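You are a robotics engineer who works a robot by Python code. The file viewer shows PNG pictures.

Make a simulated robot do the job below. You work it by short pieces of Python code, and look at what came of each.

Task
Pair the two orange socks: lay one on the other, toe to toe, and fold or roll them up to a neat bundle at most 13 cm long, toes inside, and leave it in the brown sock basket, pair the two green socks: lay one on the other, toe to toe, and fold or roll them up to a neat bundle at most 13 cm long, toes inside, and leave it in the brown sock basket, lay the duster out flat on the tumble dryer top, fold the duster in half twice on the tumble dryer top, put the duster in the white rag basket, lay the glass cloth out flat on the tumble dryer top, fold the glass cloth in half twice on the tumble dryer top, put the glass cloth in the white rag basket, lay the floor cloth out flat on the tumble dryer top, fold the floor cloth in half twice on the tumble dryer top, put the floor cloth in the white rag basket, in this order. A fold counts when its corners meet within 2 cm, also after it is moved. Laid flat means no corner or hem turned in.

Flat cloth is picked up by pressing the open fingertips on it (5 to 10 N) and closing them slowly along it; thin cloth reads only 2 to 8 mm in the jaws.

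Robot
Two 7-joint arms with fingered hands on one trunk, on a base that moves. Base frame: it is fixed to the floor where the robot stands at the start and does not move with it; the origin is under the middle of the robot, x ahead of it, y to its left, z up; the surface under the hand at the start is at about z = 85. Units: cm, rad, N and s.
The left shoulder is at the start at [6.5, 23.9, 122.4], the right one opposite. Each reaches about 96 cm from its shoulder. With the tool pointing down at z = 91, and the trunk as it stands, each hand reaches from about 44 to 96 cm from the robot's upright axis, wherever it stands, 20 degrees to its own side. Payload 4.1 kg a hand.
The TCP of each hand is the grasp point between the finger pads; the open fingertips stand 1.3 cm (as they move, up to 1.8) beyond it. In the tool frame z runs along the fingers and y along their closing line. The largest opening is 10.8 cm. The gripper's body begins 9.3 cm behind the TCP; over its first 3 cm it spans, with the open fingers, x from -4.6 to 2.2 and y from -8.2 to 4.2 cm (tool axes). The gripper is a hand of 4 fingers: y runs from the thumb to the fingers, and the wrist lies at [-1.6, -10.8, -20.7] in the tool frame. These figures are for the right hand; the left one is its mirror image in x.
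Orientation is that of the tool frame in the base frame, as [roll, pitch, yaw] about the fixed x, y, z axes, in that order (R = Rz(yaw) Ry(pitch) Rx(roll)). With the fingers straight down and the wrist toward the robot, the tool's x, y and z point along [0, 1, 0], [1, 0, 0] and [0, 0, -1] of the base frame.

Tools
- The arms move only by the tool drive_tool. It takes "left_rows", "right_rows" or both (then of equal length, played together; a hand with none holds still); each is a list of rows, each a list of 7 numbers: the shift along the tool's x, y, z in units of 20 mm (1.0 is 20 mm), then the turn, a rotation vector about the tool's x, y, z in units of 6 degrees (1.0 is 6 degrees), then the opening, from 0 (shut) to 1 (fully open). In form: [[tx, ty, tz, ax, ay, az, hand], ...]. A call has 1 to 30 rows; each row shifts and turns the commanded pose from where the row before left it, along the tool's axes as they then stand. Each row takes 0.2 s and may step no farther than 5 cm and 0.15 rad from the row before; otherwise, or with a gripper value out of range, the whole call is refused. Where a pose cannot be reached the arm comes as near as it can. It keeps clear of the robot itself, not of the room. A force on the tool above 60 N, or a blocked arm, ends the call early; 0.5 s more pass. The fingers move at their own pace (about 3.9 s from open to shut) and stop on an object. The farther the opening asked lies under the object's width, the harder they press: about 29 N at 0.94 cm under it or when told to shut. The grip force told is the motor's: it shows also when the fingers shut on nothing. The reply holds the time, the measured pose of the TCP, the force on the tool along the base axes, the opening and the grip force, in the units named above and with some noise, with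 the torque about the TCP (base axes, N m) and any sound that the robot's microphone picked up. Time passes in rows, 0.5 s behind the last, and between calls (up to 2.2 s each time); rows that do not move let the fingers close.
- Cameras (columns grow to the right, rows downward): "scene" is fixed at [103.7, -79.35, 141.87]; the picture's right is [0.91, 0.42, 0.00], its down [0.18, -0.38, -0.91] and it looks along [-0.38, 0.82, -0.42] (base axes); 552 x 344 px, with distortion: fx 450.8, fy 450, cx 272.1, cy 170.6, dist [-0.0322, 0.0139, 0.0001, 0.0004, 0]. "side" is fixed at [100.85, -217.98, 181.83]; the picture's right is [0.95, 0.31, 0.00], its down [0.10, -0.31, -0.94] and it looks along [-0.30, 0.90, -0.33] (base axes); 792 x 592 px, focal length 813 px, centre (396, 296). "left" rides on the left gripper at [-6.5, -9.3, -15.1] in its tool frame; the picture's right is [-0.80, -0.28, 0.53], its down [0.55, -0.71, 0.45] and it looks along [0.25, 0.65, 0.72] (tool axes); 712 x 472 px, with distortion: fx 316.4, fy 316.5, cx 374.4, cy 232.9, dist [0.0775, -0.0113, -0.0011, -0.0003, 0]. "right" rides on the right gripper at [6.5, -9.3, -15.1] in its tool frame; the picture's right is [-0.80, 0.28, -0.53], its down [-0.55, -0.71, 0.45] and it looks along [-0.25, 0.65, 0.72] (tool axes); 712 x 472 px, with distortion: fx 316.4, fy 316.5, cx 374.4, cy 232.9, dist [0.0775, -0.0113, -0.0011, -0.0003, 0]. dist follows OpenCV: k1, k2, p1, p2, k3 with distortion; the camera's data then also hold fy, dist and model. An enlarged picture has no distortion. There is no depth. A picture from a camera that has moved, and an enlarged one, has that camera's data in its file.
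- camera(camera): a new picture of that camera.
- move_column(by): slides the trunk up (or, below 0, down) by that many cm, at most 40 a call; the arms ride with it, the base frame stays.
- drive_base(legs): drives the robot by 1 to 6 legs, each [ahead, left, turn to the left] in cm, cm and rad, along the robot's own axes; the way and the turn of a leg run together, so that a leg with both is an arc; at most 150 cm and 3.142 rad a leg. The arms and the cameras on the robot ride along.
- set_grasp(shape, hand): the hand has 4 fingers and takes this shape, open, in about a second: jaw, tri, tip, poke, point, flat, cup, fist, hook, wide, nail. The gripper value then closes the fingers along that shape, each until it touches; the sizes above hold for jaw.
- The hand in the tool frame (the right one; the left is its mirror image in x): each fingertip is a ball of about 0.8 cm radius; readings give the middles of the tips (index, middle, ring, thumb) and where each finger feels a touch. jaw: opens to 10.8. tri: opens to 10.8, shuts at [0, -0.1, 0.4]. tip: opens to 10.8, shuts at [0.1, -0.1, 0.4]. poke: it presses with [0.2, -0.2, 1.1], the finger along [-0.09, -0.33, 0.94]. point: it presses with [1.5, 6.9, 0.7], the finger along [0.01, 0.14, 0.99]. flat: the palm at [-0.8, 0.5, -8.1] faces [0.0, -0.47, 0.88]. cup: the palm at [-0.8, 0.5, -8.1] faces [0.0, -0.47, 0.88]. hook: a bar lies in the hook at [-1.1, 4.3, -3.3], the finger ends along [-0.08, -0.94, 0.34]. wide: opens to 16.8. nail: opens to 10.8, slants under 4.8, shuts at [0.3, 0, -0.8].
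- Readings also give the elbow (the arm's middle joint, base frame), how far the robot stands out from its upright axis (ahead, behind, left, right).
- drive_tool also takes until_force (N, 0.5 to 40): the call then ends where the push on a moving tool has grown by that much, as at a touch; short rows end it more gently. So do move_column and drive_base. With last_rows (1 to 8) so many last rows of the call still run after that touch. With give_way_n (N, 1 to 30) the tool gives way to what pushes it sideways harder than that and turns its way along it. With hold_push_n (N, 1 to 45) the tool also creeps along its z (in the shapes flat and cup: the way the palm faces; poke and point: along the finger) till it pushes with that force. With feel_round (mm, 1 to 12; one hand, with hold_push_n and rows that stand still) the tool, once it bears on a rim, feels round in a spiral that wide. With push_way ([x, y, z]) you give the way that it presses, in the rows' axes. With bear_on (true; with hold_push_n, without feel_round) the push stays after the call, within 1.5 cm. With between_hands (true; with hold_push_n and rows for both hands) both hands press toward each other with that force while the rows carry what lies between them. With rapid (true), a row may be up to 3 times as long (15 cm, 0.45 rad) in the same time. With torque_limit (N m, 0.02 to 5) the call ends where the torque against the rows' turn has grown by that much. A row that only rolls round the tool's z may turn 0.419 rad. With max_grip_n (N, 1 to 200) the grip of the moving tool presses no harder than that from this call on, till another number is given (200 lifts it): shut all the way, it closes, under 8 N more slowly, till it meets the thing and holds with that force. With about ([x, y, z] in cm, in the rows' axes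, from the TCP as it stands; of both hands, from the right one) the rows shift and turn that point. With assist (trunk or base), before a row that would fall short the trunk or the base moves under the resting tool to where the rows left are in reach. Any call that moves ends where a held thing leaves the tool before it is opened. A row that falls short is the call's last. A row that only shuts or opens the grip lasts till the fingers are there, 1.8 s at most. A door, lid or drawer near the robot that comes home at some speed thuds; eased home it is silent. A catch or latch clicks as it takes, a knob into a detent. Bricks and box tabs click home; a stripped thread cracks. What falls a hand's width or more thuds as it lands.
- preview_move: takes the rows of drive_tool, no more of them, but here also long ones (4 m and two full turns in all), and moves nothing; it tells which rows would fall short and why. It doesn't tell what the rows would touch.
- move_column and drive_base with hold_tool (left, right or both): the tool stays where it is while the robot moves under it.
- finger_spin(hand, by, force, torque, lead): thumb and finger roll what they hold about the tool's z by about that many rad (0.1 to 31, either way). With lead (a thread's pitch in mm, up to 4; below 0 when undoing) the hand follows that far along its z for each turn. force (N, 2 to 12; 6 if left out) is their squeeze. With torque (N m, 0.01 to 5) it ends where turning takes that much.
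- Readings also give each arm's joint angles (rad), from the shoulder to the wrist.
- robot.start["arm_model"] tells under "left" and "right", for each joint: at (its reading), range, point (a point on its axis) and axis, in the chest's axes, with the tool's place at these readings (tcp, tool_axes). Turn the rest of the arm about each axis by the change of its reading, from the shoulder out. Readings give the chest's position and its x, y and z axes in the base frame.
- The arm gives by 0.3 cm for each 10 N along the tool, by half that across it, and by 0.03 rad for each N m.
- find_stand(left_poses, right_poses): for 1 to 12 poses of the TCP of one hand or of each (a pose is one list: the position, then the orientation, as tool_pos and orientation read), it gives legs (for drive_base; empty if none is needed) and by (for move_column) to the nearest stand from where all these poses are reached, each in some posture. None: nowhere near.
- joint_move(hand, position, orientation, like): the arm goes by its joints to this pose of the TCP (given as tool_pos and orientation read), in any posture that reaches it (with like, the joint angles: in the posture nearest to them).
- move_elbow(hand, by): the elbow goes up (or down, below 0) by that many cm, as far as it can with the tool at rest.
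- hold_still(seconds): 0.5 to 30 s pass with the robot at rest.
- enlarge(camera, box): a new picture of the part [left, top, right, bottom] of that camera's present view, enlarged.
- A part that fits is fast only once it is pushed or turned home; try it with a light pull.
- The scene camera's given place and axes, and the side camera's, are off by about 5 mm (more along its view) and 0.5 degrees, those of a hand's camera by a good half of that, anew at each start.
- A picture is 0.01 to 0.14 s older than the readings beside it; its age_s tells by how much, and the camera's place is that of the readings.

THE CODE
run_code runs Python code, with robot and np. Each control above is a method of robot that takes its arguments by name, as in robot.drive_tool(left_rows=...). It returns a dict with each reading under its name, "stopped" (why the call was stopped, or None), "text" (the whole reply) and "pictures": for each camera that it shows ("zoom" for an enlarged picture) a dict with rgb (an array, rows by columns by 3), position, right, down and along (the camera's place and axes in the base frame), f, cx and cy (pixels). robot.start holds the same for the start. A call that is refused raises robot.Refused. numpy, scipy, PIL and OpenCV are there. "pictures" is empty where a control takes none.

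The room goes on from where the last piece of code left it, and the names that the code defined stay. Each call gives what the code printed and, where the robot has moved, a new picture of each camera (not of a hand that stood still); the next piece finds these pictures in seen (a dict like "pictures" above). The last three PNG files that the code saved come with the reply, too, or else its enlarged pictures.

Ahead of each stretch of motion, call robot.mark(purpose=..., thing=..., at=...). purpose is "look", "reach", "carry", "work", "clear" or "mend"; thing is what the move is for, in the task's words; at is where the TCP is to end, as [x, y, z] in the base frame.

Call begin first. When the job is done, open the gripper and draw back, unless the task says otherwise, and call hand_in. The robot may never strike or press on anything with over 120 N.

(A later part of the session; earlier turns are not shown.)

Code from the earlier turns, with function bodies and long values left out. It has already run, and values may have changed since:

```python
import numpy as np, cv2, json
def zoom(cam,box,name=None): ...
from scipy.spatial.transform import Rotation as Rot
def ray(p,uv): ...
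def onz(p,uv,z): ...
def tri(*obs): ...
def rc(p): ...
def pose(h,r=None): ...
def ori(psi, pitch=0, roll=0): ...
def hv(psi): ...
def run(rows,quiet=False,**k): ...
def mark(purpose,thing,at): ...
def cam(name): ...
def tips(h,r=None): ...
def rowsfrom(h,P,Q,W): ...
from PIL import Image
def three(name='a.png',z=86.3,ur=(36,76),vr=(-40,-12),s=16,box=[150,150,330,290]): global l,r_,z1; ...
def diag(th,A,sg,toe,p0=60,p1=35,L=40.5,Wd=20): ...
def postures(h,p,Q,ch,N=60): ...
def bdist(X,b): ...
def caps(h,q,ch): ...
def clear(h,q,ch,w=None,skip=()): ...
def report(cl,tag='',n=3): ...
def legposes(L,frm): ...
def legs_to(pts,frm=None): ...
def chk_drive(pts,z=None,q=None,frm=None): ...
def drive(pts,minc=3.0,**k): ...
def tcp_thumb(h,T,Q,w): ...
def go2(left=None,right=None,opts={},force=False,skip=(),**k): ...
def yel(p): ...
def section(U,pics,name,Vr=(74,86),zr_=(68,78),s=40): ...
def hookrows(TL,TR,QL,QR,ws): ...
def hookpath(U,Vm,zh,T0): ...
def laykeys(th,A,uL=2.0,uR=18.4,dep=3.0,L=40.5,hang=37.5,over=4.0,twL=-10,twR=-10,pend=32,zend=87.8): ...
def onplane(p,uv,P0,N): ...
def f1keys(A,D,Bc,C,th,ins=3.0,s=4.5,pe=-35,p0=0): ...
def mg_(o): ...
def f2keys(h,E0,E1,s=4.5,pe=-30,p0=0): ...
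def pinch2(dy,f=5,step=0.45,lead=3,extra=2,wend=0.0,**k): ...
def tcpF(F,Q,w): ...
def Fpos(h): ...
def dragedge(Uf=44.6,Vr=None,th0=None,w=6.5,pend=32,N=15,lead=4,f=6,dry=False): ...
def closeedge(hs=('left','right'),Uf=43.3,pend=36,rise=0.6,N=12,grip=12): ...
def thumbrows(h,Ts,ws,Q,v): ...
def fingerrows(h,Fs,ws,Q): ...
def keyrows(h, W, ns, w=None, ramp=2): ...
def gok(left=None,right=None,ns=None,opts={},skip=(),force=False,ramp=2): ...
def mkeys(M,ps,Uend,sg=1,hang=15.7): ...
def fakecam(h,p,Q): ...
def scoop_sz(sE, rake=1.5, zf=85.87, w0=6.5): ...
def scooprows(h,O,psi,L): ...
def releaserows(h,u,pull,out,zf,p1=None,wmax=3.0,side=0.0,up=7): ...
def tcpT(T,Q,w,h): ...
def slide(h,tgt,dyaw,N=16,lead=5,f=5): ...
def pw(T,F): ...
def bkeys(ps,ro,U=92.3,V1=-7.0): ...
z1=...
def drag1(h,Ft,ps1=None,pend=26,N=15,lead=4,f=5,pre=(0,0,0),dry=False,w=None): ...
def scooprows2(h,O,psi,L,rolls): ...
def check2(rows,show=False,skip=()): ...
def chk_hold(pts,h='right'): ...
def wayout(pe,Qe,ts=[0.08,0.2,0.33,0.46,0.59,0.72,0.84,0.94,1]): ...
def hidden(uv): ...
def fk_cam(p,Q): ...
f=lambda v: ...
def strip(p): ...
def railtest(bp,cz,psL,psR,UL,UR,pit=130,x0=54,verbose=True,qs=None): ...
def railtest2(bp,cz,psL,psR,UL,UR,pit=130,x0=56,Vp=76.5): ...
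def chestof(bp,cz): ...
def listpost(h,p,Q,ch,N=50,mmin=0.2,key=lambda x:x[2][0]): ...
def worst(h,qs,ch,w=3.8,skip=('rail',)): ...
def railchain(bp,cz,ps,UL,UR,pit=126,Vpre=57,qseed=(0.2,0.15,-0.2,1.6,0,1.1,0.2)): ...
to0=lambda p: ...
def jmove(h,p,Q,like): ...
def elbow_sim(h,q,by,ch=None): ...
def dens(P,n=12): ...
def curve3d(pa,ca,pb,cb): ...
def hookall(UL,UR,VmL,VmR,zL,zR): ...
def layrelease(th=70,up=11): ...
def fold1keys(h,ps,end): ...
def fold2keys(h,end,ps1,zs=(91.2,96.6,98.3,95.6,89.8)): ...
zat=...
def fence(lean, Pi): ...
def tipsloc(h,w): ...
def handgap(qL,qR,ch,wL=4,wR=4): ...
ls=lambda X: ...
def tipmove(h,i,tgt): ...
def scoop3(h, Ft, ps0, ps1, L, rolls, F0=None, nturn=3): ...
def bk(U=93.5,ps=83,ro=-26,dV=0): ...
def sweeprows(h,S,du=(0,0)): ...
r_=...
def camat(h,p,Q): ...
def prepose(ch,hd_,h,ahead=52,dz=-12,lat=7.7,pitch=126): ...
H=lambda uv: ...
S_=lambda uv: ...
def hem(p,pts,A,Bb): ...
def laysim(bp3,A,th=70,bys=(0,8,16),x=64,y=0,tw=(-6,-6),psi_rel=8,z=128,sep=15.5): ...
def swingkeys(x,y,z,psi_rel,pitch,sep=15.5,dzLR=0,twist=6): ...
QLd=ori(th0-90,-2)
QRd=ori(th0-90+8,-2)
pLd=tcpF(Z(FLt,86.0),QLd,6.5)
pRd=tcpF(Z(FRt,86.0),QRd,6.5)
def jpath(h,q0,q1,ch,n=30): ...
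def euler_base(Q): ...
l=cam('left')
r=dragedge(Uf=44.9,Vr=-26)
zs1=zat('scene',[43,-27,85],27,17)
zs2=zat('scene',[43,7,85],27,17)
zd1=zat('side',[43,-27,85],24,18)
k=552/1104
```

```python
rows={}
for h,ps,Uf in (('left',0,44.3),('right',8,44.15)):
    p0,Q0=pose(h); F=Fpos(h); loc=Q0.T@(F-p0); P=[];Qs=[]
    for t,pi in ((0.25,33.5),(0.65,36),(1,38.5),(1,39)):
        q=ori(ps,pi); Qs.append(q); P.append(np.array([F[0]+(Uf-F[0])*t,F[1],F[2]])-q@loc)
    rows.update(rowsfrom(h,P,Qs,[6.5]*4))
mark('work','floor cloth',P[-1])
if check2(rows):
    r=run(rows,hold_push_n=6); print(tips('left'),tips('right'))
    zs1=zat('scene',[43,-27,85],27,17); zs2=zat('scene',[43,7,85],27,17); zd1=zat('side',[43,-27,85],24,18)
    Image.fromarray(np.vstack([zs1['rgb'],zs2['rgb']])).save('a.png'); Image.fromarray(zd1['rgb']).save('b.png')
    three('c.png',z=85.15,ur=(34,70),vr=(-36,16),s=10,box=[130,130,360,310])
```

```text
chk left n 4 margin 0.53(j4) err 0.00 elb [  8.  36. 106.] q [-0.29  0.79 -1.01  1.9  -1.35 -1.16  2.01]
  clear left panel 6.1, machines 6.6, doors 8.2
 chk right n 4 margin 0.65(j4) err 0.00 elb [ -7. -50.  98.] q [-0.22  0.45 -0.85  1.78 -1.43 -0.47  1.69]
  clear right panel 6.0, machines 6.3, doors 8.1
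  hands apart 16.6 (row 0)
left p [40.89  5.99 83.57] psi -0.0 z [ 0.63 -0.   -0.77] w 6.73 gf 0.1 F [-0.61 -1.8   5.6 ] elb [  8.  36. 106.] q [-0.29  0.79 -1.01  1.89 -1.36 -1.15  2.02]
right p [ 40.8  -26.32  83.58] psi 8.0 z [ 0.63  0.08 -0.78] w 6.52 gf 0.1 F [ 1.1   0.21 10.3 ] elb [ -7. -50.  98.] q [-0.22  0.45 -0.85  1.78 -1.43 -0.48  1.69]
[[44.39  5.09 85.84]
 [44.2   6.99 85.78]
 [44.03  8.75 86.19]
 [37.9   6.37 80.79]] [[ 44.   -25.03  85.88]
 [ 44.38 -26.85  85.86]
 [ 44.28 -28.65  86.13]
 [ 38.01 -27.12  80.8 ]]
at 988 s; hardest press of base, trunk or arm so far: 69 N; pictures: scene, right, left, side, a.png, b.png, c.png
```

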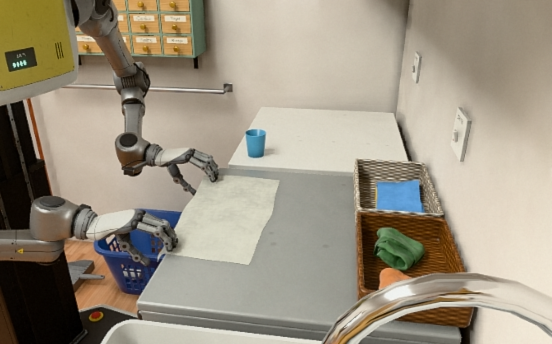

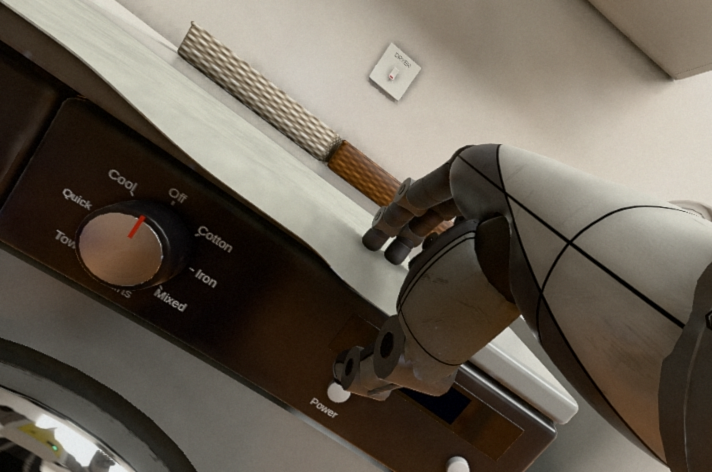

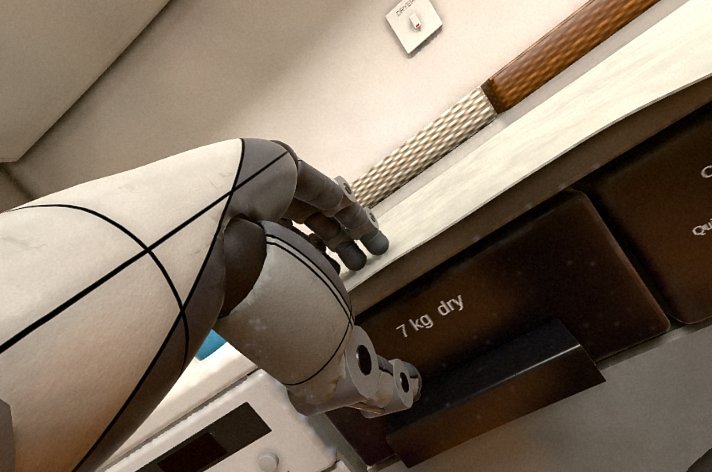

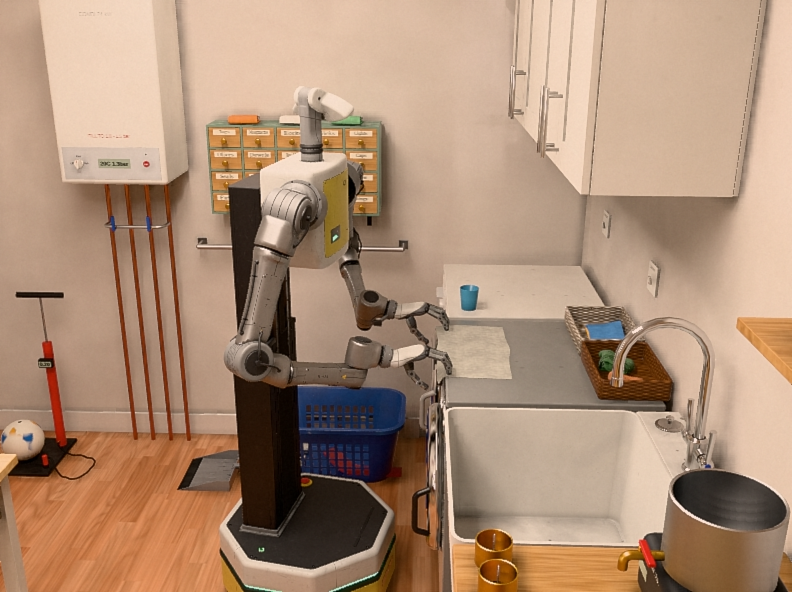

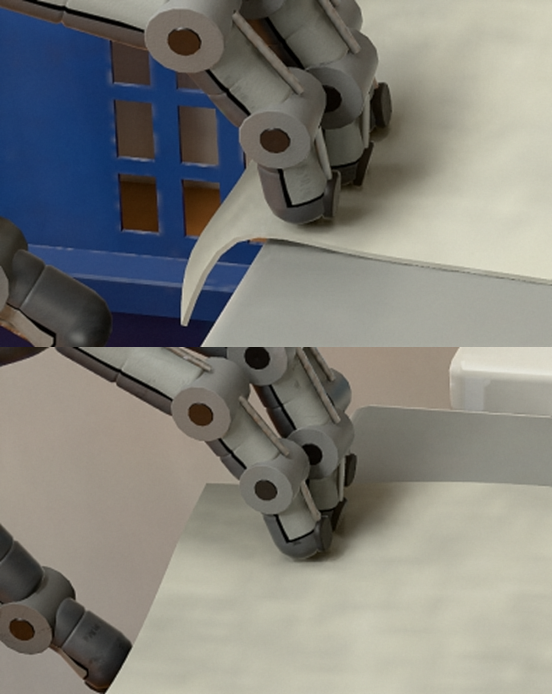

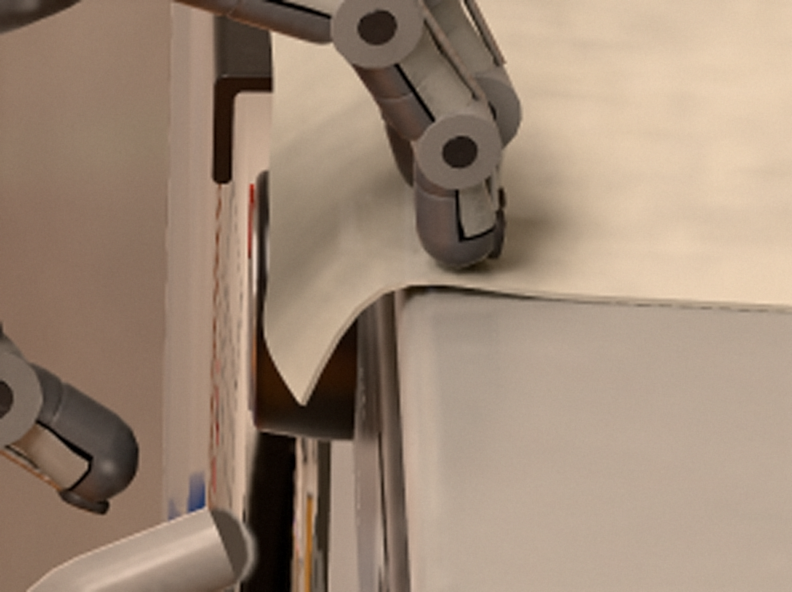

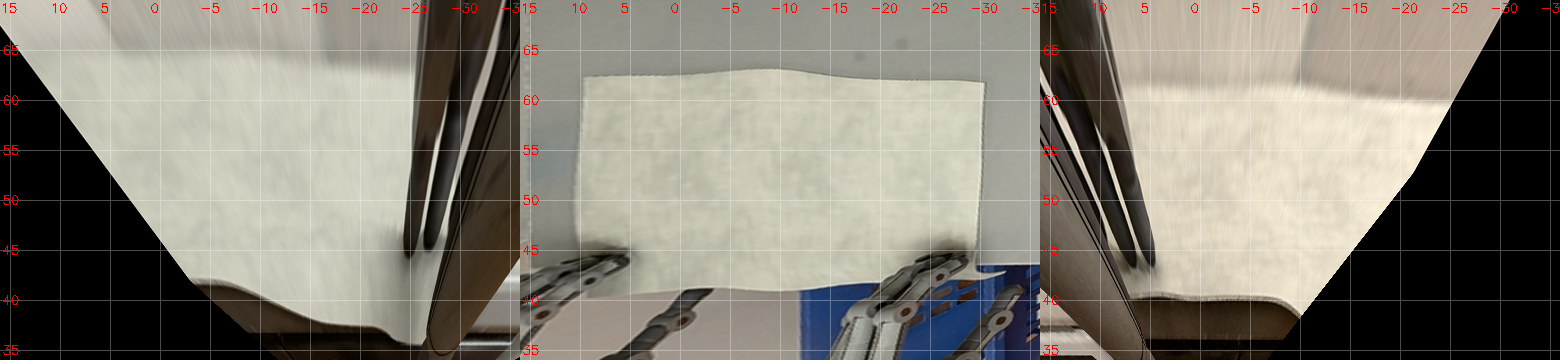

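```python
L4_=[pw((38.8,80.6),(44.25,85.85)),pw((39.8,80.5),(44.3,86.0)),pw((40.8,80.6),(44.4,86.2)),(41.5,81.0,62,4.55),(41.65,81.7,64,4.0),(41.55,82.5,64,3.5),(41.3,83.3,62,3.0),(41.2,84.1,59,2.5),(41.4,84.8,55,2.0),(41.75,85.3,51,1.5),(42.1,85.6,47,1.0),(42.3,85.75,44,0.4),(42.35,85.8,42,0),(42.35,85.8,42,0),(42.35,85.8,42,0)]
L4_=[(x[0]-41.4,)+tuple(x[1:]) for x in L4_]
rows={}
for h,ps in (('left',0),('right',8)):
    F=Fpos(h); O=F[:2]-hv(ps)[:2]*(F[0]-41.4)/np.cos(np.radians(ps)); rw,P=scooprows(h,O,ps,L4_); rows.update(rw); print(h,O)
ok=check2(rows); t=robot.preview_move(**rows)['text']; print(t[:100],{k:np.abs(np.array(v))[:,:6].max(0).round(2) for k,v in rows.items()})
mark('reach','floor cloth',P[-1])
if ok and 'every row' in t:
    r=run(rows,max_grip_n=12); print(tips('left'),tips('right'))
    zs1=zat('scene',[43,-27,86],27,17); zs2=zat('scene',[43,7,86],27,17); zd1=zat('side',[43,-27,86],24,18)
    Image.fromarray(np.vstack([zs1['rgb'],zs2['rgb']])).save('a.png'); Image.fromarray(zd1['rgb']).save('b.png')
    three('c.png',z=85.15,ur=(34,70),vr=(-36,16),s=10,box=[130,130,360,310])
```

```text
left [41.4   6.04]
right [ 41.4  -26.33]
 chk left n 15 margin 0.56(j4) err 0.00 elb [  8.  36. 106.] q [-0.28  0.8  -0.97  1.95 -1.36 -1.15  1.98]
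  clear left panel 4.0, machines 5.8, doors 8.0
 chk right n 15 margin 0.50(j7) err 0.00 elb [ -8. -46.  98.] q [-0.27  0.34 -0.72  1.81 -1.44 -0.34  1.59]
  clear right panel 3.7, machines 5.5, doors 7.9
  hands apart 16.7 (row 13)
every row is in reach
left fingertips at the last pose, as now bent (base frame): [[43.0, 17.5, 88.7 {'left_rows': array([0.02, 0.24, 0.25, 1.13, 0.  , 0.  ]), 'right_rows': array([0.05, 0.24, 0.25, 1.13, 0.05, 0.  ])}
left p [42.82  6.06 86.36] psi 0.1 z [ 0.66 -0.   -0.75] w 0.0 gf 12.1 F [-2.22 -1.25  2.4 ] elb [  9.  36. 106.] q [-0.27  0.81 -0.98  1.95 -1.34 -1.15  1.98]
right p [ 42.76 -26.14  85.92] psi 8.1 z [ 0.65  0.1  -0.75] w 1.13 gf 12.0 F [ 0.86 -0.65 -0.3 ] elb [ -7. -48.  98.] q [-0.23  0.4  -0.79  1.81 -1.4  -0.41  1.61]
  > left_touch: [-, -, -, [0.06, -0.82, 1.23]]
[[43.17  5.06 86.11]
 [43.52  6.97 86.15]
 [42.87  8.82 86.43]
 [42.29  6.03 85.29]] [[ 43.14 -25.13  85.76]
 [ 45.9  -26.7   88.05]
 [ 44.17 -28.78  86.83]
 [ 42.5  -26.09  85.19]]
at 992 s; hardest press of base, trunk or arm so far: 69 N; pictures: scene, right, left, side, a.png, b.png, c.png
```

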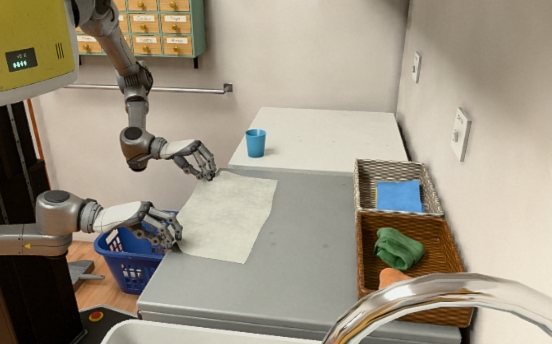

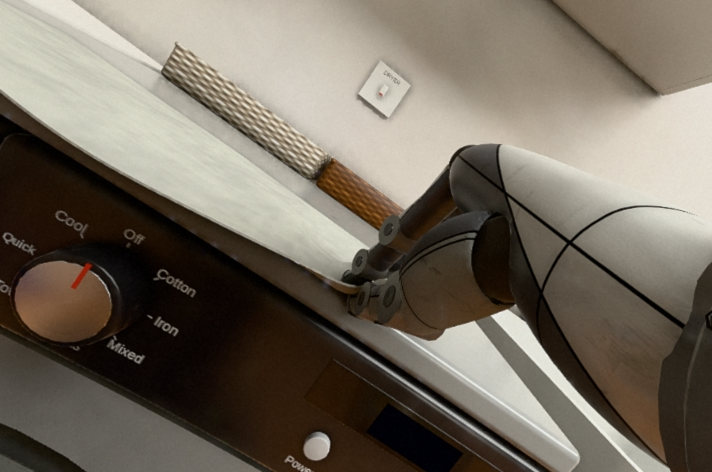

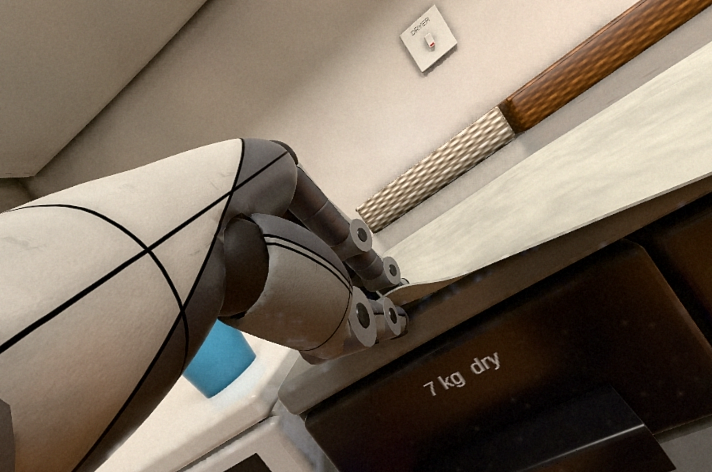

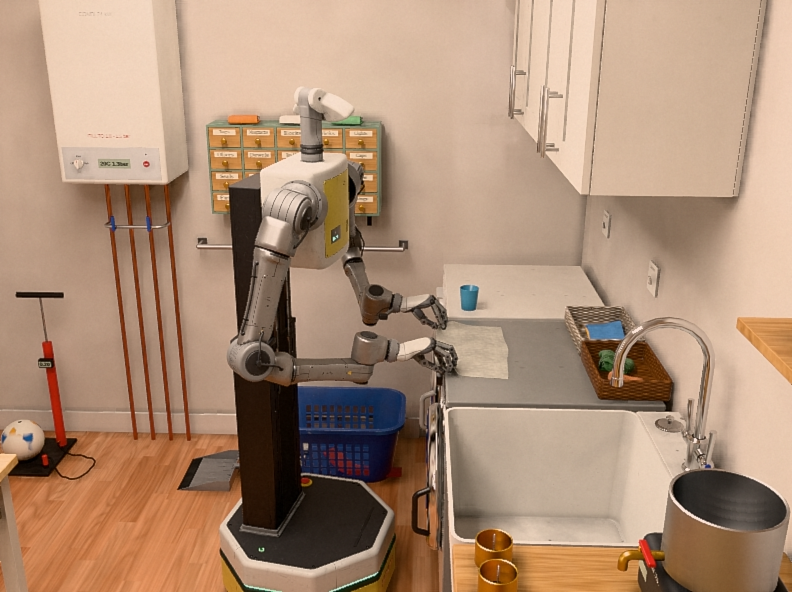

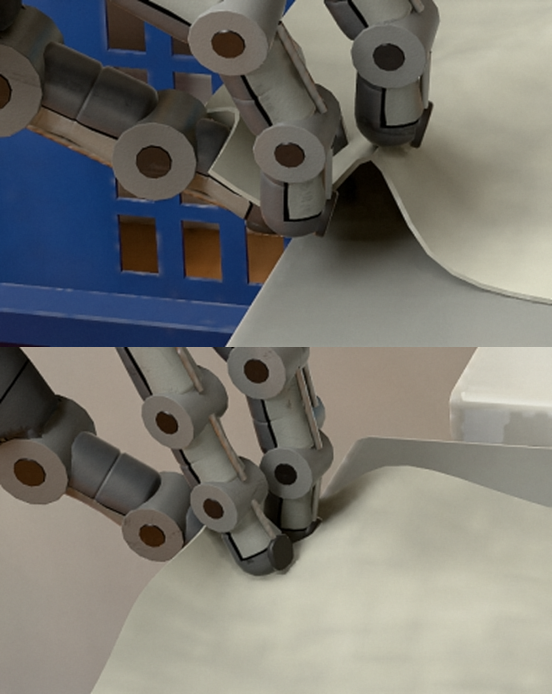

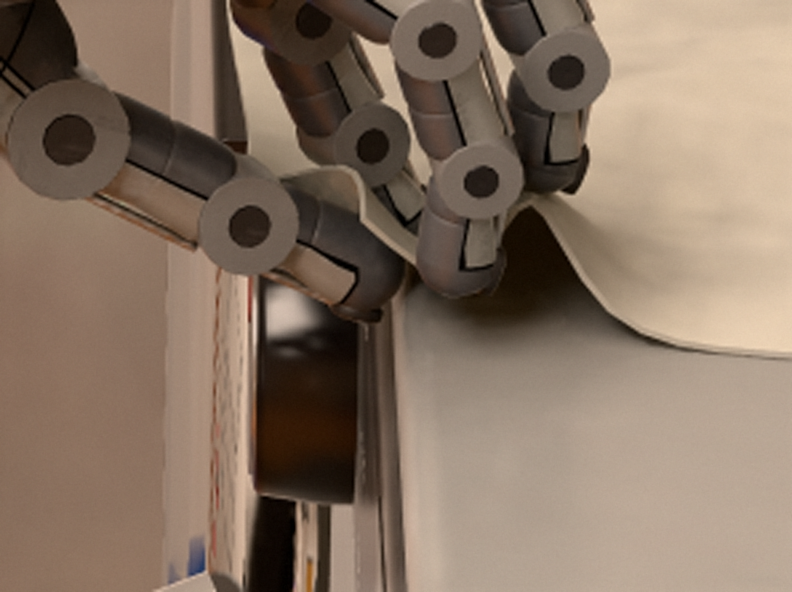

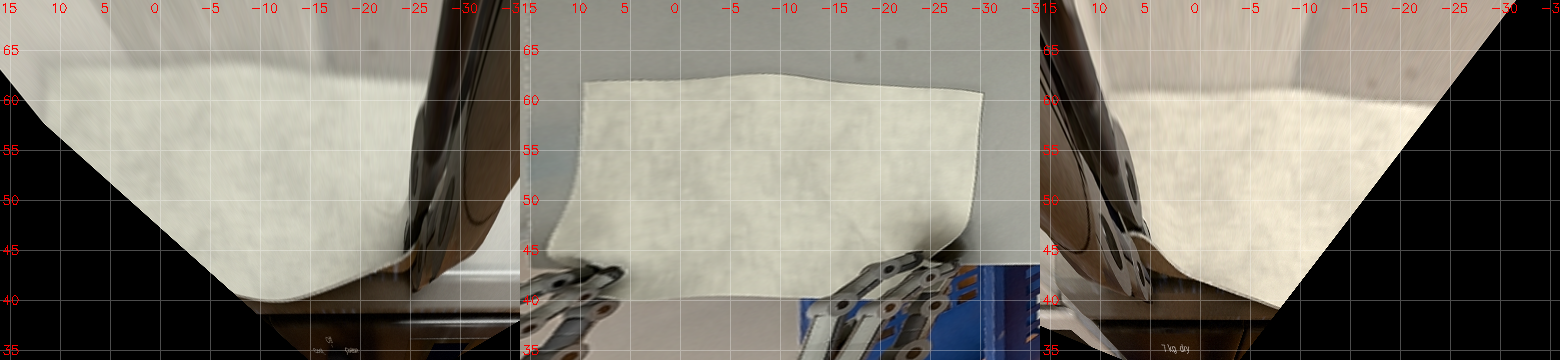

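```python
KL=fold1keys('left',0,(58.3,5.8,88.2)); KR=fold1keys('right',8,(57.5,-26.4,88.2))
mark('work','floor cloth',KR[-1][0])
r=gok(left=KL,right=KR,ns=[3,4,4,4,4])
if r:
    print(tips('left'),tips('right'))
    zs1=zat('scene',[58,-28,86.5],30,19); zs2=zat('scene',[59,8,86.5],30,19); zd1=zat('side',[58,-27,86],24,18)
    Image.fromarray(np.vstack([zs1['rgb'],zs2['rgb']])).save('a.png'); Image.fromarray(zd1['rgb']).save('b.png')
    three('c.png',z=85.15,ur=(40,70),vr=(-36,16),s=10,box=[130,130,360,310])
```

```text
chk left n 21 margin 0.09(j4) err 0.00 elb [ 37.  29. 112.] q [ 0.55  0.8  -0.71  1.73  1.03 -1.67  0.96]
  clear left machines 7.5, panel 8.1, cup 12.2
 chk right n 21 margin 0.18(j6) err 0.00 elb [ 31. -42. 108.] q [ 0.78  0.12 -0.66  1.26  0.71 -1.79  0.53]
  clear right machines 7.1, panel 7.6, doors 13.1
  hands apart 15.6 (row 3)
  step 1.6 cm 5.5 deg
left p [58.41  5.8  88.15] psi -0.4 z [-0.67 -0.   -0.74] w 0.0 gf 12.4 F [-1.73  1.62 -0.3 ] elb [ 37.  29. 112.] q [ 0.55  0.81 -0.71  1.74  1.03 -1.66  0.96]
right p [ 57.67 -26.4   88.24] psi 10.8 z [-0.67 -0.   -0.75] w 0.34 gf 9.9 F [ 1.08 -1.34  2.9 ] elb [ 33. -45. 110.] q [ 0.83  0.22 -0.81  1.31  0.88 -1.7   0.64]
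  > right_touch: [-, [-0.97, 5.05, -0.18], -, -]
[[58.35  4.81 87.69]
 [58.33  6.64 87.31]
 [58.5   8.56 88.09]
 [57.54  5.66 88.42]] [[ 57.58 -25.26  87.62]
 [ 59.65 -26.94  86.05]
 [ 58.79 -29.01  87.08]
 [ 57.06 -26.25  88.28]]
at 998 s; hardest press of base, trunk or arm so far: 69 N; pictures: scene, right, left, side, a.png, b.png, c.png
```

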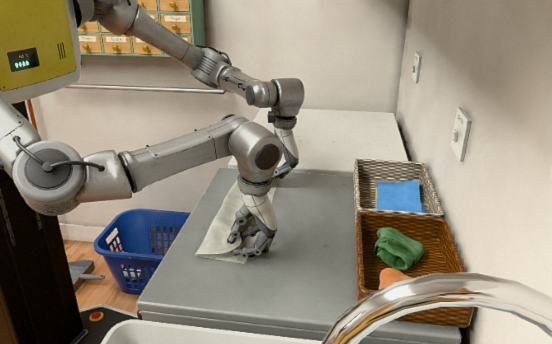

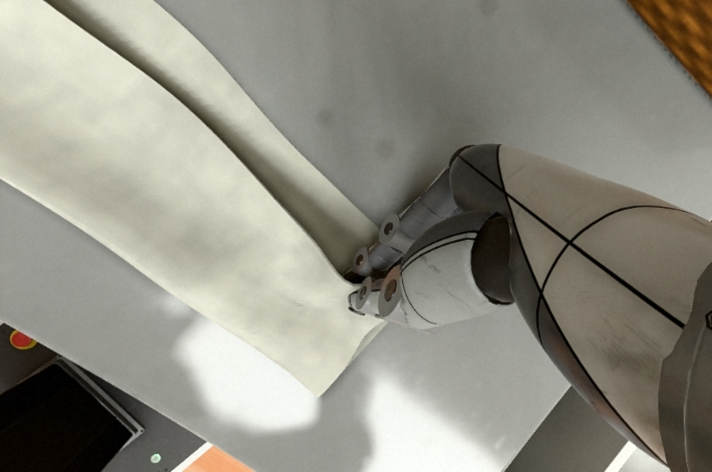

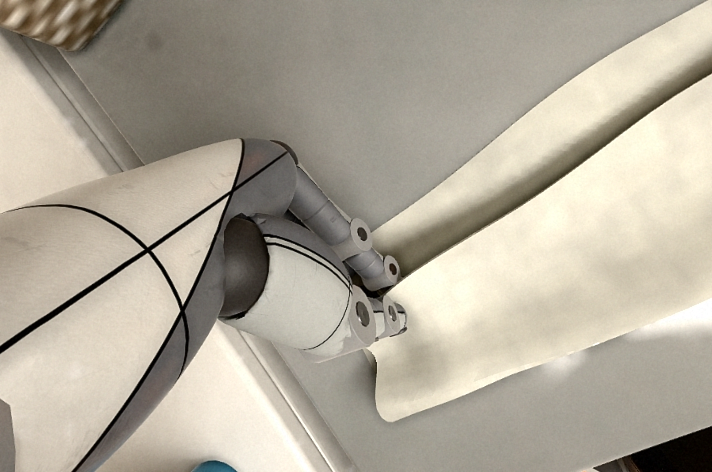

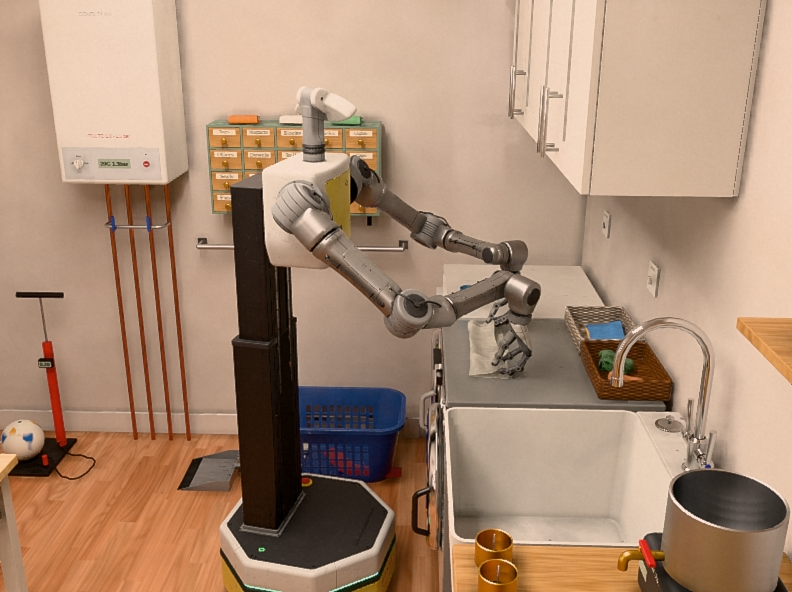

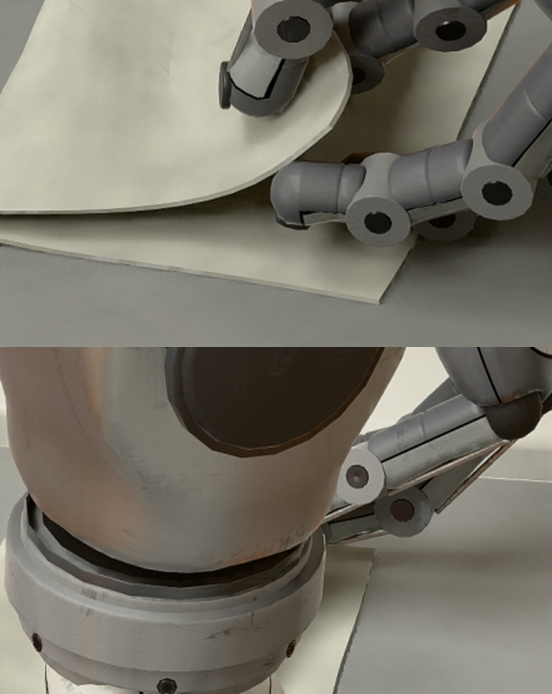

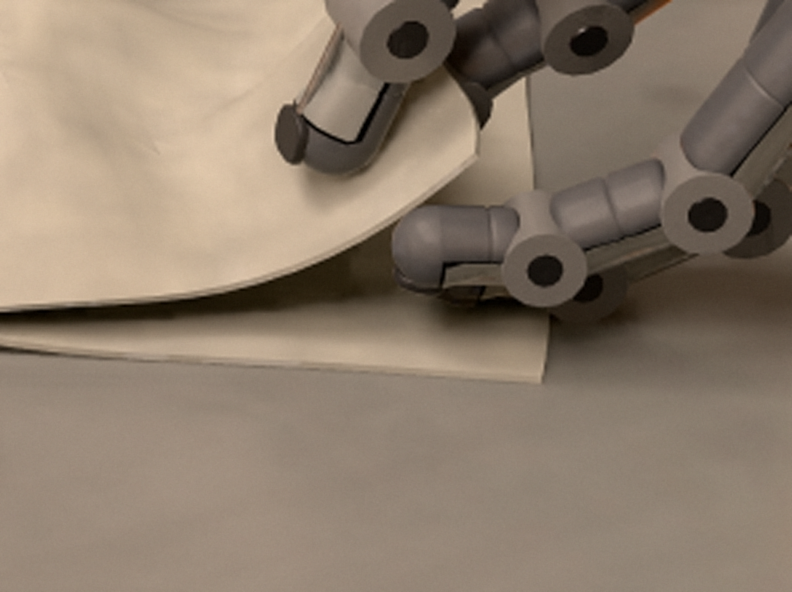

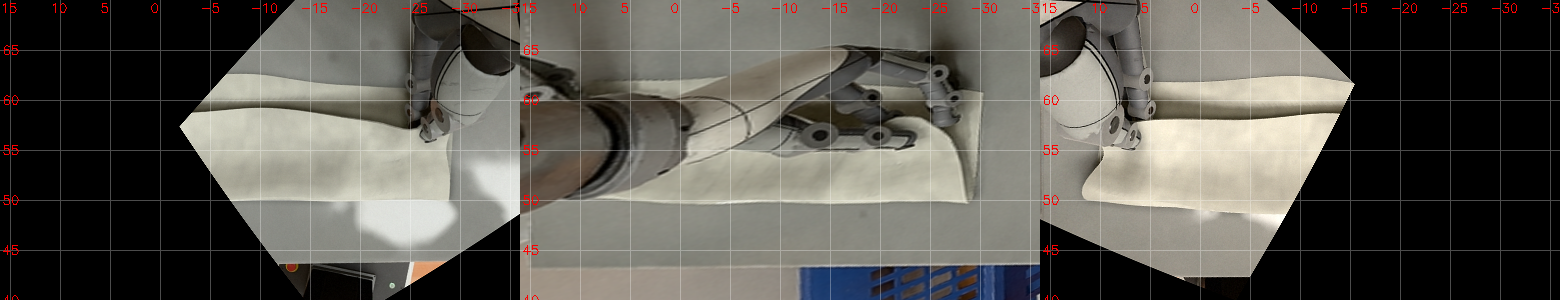

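```python
print('top R',tri((zs1,(334,125)),(zd1,(478,157))),'low R',tri((zs1,(381,301)),(zd1,(542,381))))
print('low R on z',onz(zs1,(381,301),85.1),onz(zd1,(542,381),85.1))
zl_=rc(zoom('left',[330,220,510,430])); zr_=rc(zoom('right',[260,190,440,410])); Image.fromarray(zl_['rgb']).save('a.png'); Image.fromarray(zr_['rgb']).save('b.png')
def ontoolplane(h,p,uv,y=0):
    t,Q=pose(h); o,v=ray(p,uv); s=(y-(o-t)@Q[:,1])/(v@Q[:,1]); X=o+s*v; return (Q.T@(X-t)).round(2),X.round(2)
for uv in ((388,293),(402,281),(440,256)): print('L hem',ontoolplane('left',l,uv,0.1))
for uv in ((352,283),(335,272),(320,250)): print('R hem',ontoolplane('right',r_,uv,0.1))
print('far hem left cam',onz(l,(372,238),85.15),onz(l,(450,180),85.15),'right cam',onz(r_,(378,224),85.15),onz(r_,(300,155),85.15))
print('crease L',onz(l,(390,421),85.6),onz(l,(500,380),85.6),'R',onz(r_,(320,397),85.3),onz(r_,(200,305),85.4))
print('FL scene',onz(zs2,(374,548-347),85.15))
```

```text
top R (array([ 59.34, -29.  ,  89.37]), [0.51, 0.51]) low R (array([ 60.57, -30.39,  85.74]), [0.58, 0.58])
low R on z [ 60.85 -30.31  85.1 ] [ 60.45 -27.92  85.1 ]
L hem (array([-0.52,  0.1 ,  0.4 ]), array([58.22,  5.28, 87.79]))
L hem (array([-1.71,  0.1 ,  0.09]), array([58.42,  4.09, 88.02]))
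L hem (array([-4.34,  0.1 , -0.03]), array([58.49,  1.45, 88.12]))
R hem (array([ 1.47,  0.1 , -0.09]), array([ 57.65, -24.93,  88.38]))
R hem (array([ 2.66,  0.1 , -0.13]), array([ 57.55, -23.75,  88.52]))
R hem (array([ 4.17,  0.1 , -1.17]), array([ 58.09, -22.25,  89.44]))
far hem left cam [61.43  4.87 85.15] [61.64 -1.37 85.15] right cam [ 61.37 -24.34  85.15] [ 61.45 -17.65  85.15]
crease L [50.32 11.13 85.6 ] [49.5   3.15 85.6 ] R [ 50.04 -28.91  85.3 ] [ 50.38 -19.12  85.4 ]
FL scene [61.83  9.47 85.15]
at 998 s; hardest press of base, trunk or arm so far: 69 N; pictures: a.png, b.png
```

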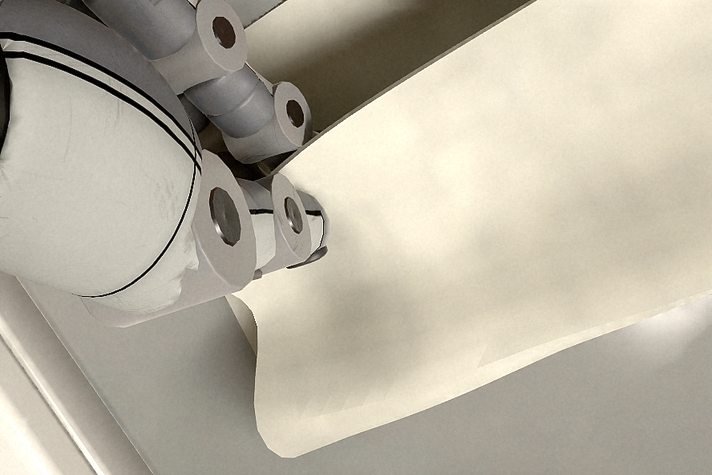

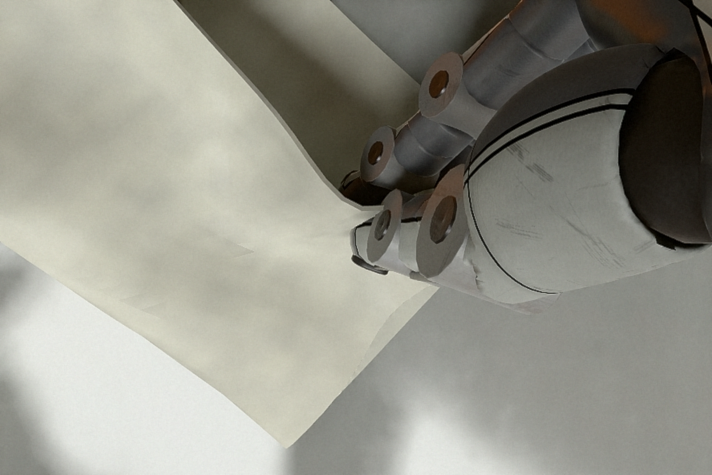

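```python
pL,QL_=pose('left'); pR,QR_=pose('right')
Ry=lambda a: Rot.from_euler('y',a,degrees=True).as_matrix()
rows={**rowsfrom('left',[pL+np.array([1.6,0,-0.4])*t for t in (0.25,0.6,0.9,1)],QL_,[0]*4),**rowsfrom('right',[pR+np.array([0.3,-0.1,0.25])*t for t in (0.25,0.6,0.9,1)],QR_,[0]*4)}
mark('work','floor cloth',pL+[1.6,0,-0.4])
r=run(rows); print(tips('left'),tips('right'))
three('c.png',z=85.4,ur=(44,68),vr=(-34,14),s=11,box=[130,130,360,310])
zs2=zat('scene',[54,6,86],36,23); Image.fromarray(zs2['rgb']).save('a.png')
zl_=rc(zoom('left',[300,200,540,440])); Image.fromarray(zl_['rgb']).save('b.png')
```

```text
left p [60.02  5.74 87.72] psi -0.3 z [-0.67 -0.   -0.74] w 0.0 gf 11.8 F [-3.59  2.77 -1.  ] elb [ 38.  28. 112.] q [ 0.57  0.79 -0.72  1.68  1.03 -1.65  0.93]
right p [ 57.97 -26.56  88.3 ] psi 10.9 z [-0.67 -0.   -0.74] w 0.25 gf 11.9 F [-0.85 -0.8  -2.  ] elb [ 33. -45. 110.] q [ 0.84  0.22 -0.81  1.3   0.89 -1.7   0.63]
  > right_touch: [-, [-1.04, 4.96, -0.27], -, -]
[[59.93  4.74 87.32]
 [59.86  6.63 86.91]
 [60.11  8.5  87.66]
 [59.02  5.69 88.15]] [[ 58.02 -25.37  87.6 ]
 [ 60.12 -27.    86.04]
 [ 59.18 -29.1   87.37]
 [ 57.6  -26.37  88.19]]
at 1000 s; hardest press of base, trunk or arm so far: 69 N; pictures: scene, left, side, c.png, a.png, b.png
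```

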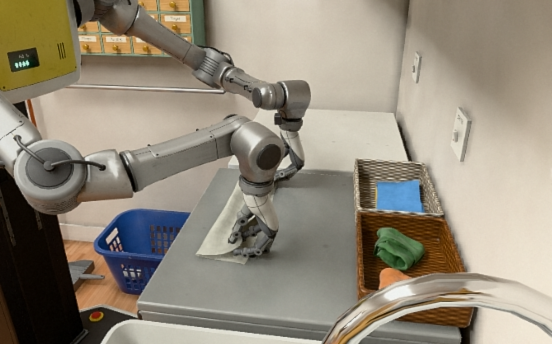

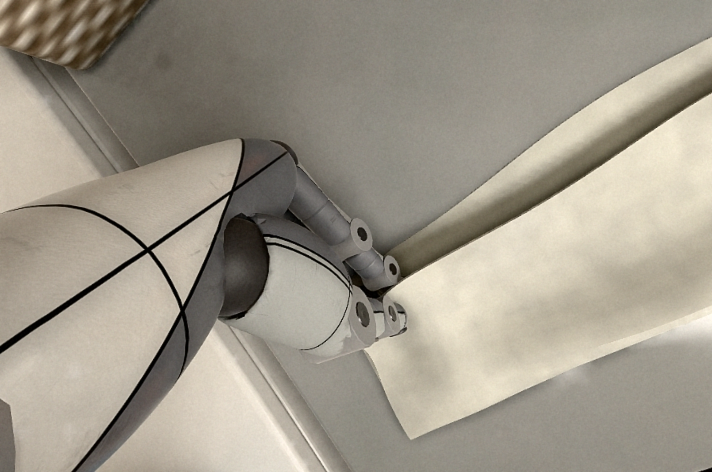

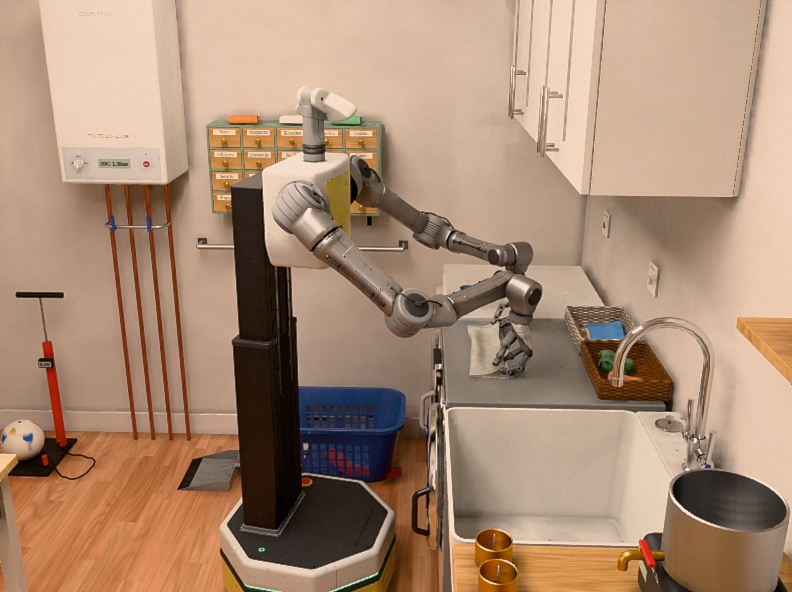

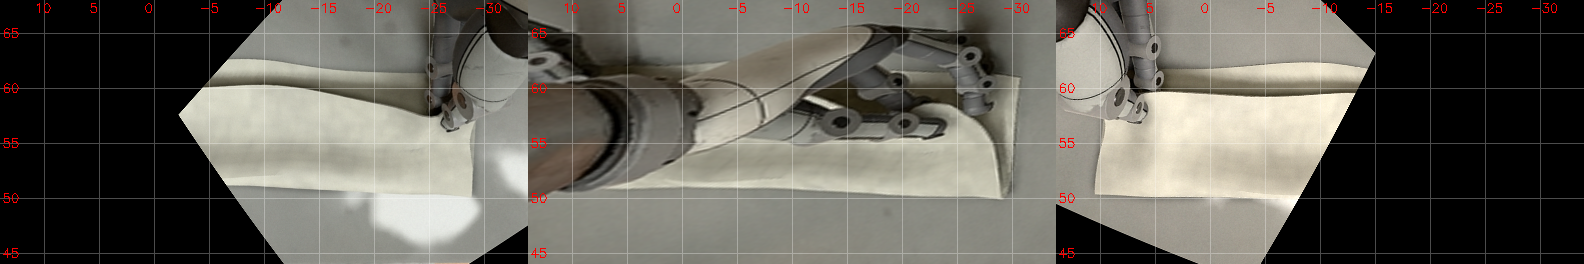

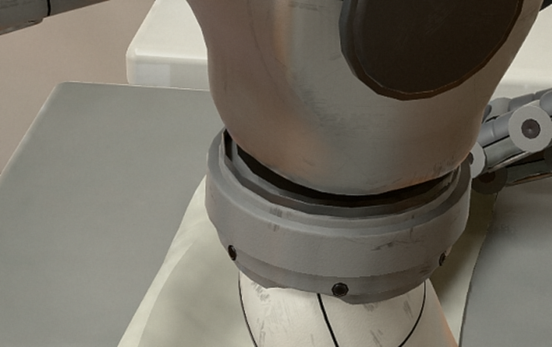

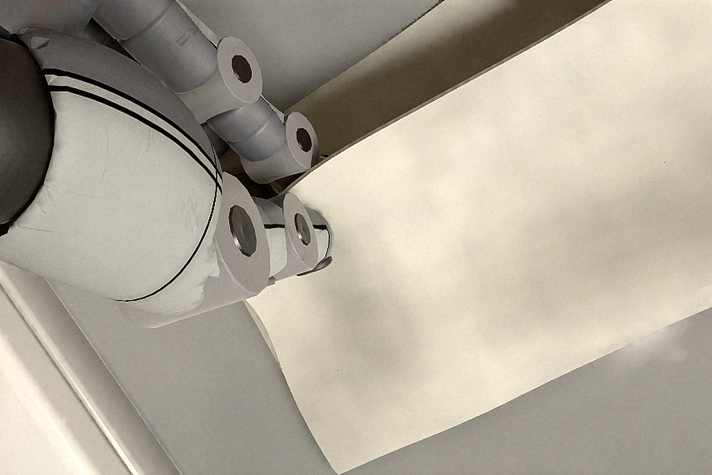

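```python
u=np.array([1.,0,0])
rows={**releaserows('left',u,0.3,4.0,87.0,p1=-28),**releaserows('right',u,0.0,4.6,87.5,p1=-28)}
ok=check2(rows); t=robot.preview_move(**rows)['text']; print(t[:100])
mark('clear','floor cloth',(62,-26.5,95))
if ok and 'every row' in t:
    r=run(rows)
    three('c.png',z=85.4,ur=(44,68),vr=(-34,14),s=11,box=[130,130,360,310])
    zl_=zat('left',[61.3,9.7,85.3],45,30); zr_=zat('right',[60.5,-29.5,85.3],45,30); zs1=zat('scene',[57,-29.5,85.5],30,19)
    Image.fromarray(np.hstack([zl_['rgb'],zr_['rgb']])).save('a.png'); Image.fromarray(zs1['rgb']).save('b.png')
```

```text
Traceback (most recent call last):
  File "code401", line 3, in <module>
    rows={**releaserows('left',u,0.3,4.0,87.0,p1=-28),**releaserows('right',u,0.0,4.6,87.5,p1=-28)}
         ^^^^^^^^^^^^^^^^^^^^^^^^^^^^^^^^^^^^^^^^^^^^^^^^^^^^^^^^^^^^^^^^^^^^^^^^^^^^^^^^^^^^^^^^^^
TypeError: 'tuple' object is not a mapping
at 1000 s; hardest press of base, trunk or arm so far: 69 N; pictures: none, as the robot has not moved
```

```python
rows={**releaserows('left',u,0.3,4.0,87.0,p1=-28)[0],**releaserows('right',u,0.0,4.6,87.5,p1=-28)[0]}
ok=check2(rows); t=robot.preview_move(**rows)['text']; print(t[:100])
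mark('clear','floor cloth',(62,-26.5,95))
if ok and 'every row' in t:
    r=run(rows)
    three('c.png',z=85.4,ur=(44,68),vr=(-34,14),s=11,box=[130,130,360,310])
    zl_=zat('left',[61.3,9.7,85.3],45,30); zr_=zat('right',[60.5,-29.5,85.3],45,30); zs1=zat('scene',[57,-29.5,85.5],30,19)
    Image.fromarray(np.hstack([zl_['rgb'],zr_['rgb']])).save('a.png'); Image.fromarray(zs1['rgb']).save('b.png')
```

```text
 chk left n 14 margin 0.34(j6) err 0.00 elb [ 39.  31. 114.] q [ 0.59  0.88 -0.66  1.88  0.92 -1.65  1.02]
  clear left machines 7.1, cup 11.9, baskets 12.3
 chk right n 14 margin 0.26(j6) err 0.00 elb [ 34. -47. 112.] q [ 0.89  0.29 -0.82  1.52  0.77 -1.72  0.66]
  clear right machines 7.5, baskets 14.0, sink 15.2
  hands apart 14.1 (row 0)
every row is in reach
left fingertips at the last pose, as now bent (base frame): [[59.6, 21.5, 95.0
left p [63.19  5.77 95.44] psi -0.1 z [-0.47  0.   -0.88] w 2.95 gf 0.0 F [-1.31  0.88 -0.2 ] elb [ 38.  31. 114.] q [ 0.59  0.87 -0.65  1.89  0.92 -1.66  1.02]
right p [ 61.43 -26.75  96.05] psi 10.8 z [-0.47 -0.09 -0.88] w 3.0 gf 0.1 F [ 1.04 -1.12 -3.2 ] elb [ 34. -48. 113.] q [ 0.92  0.31 -0.86  1.53  0.81 -1.7   0.69]
at 1004 s; hardest press of base, trunk or arm so far: 69 N; pictures: scene, right, left, side, c.png, a.png, b.png
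```

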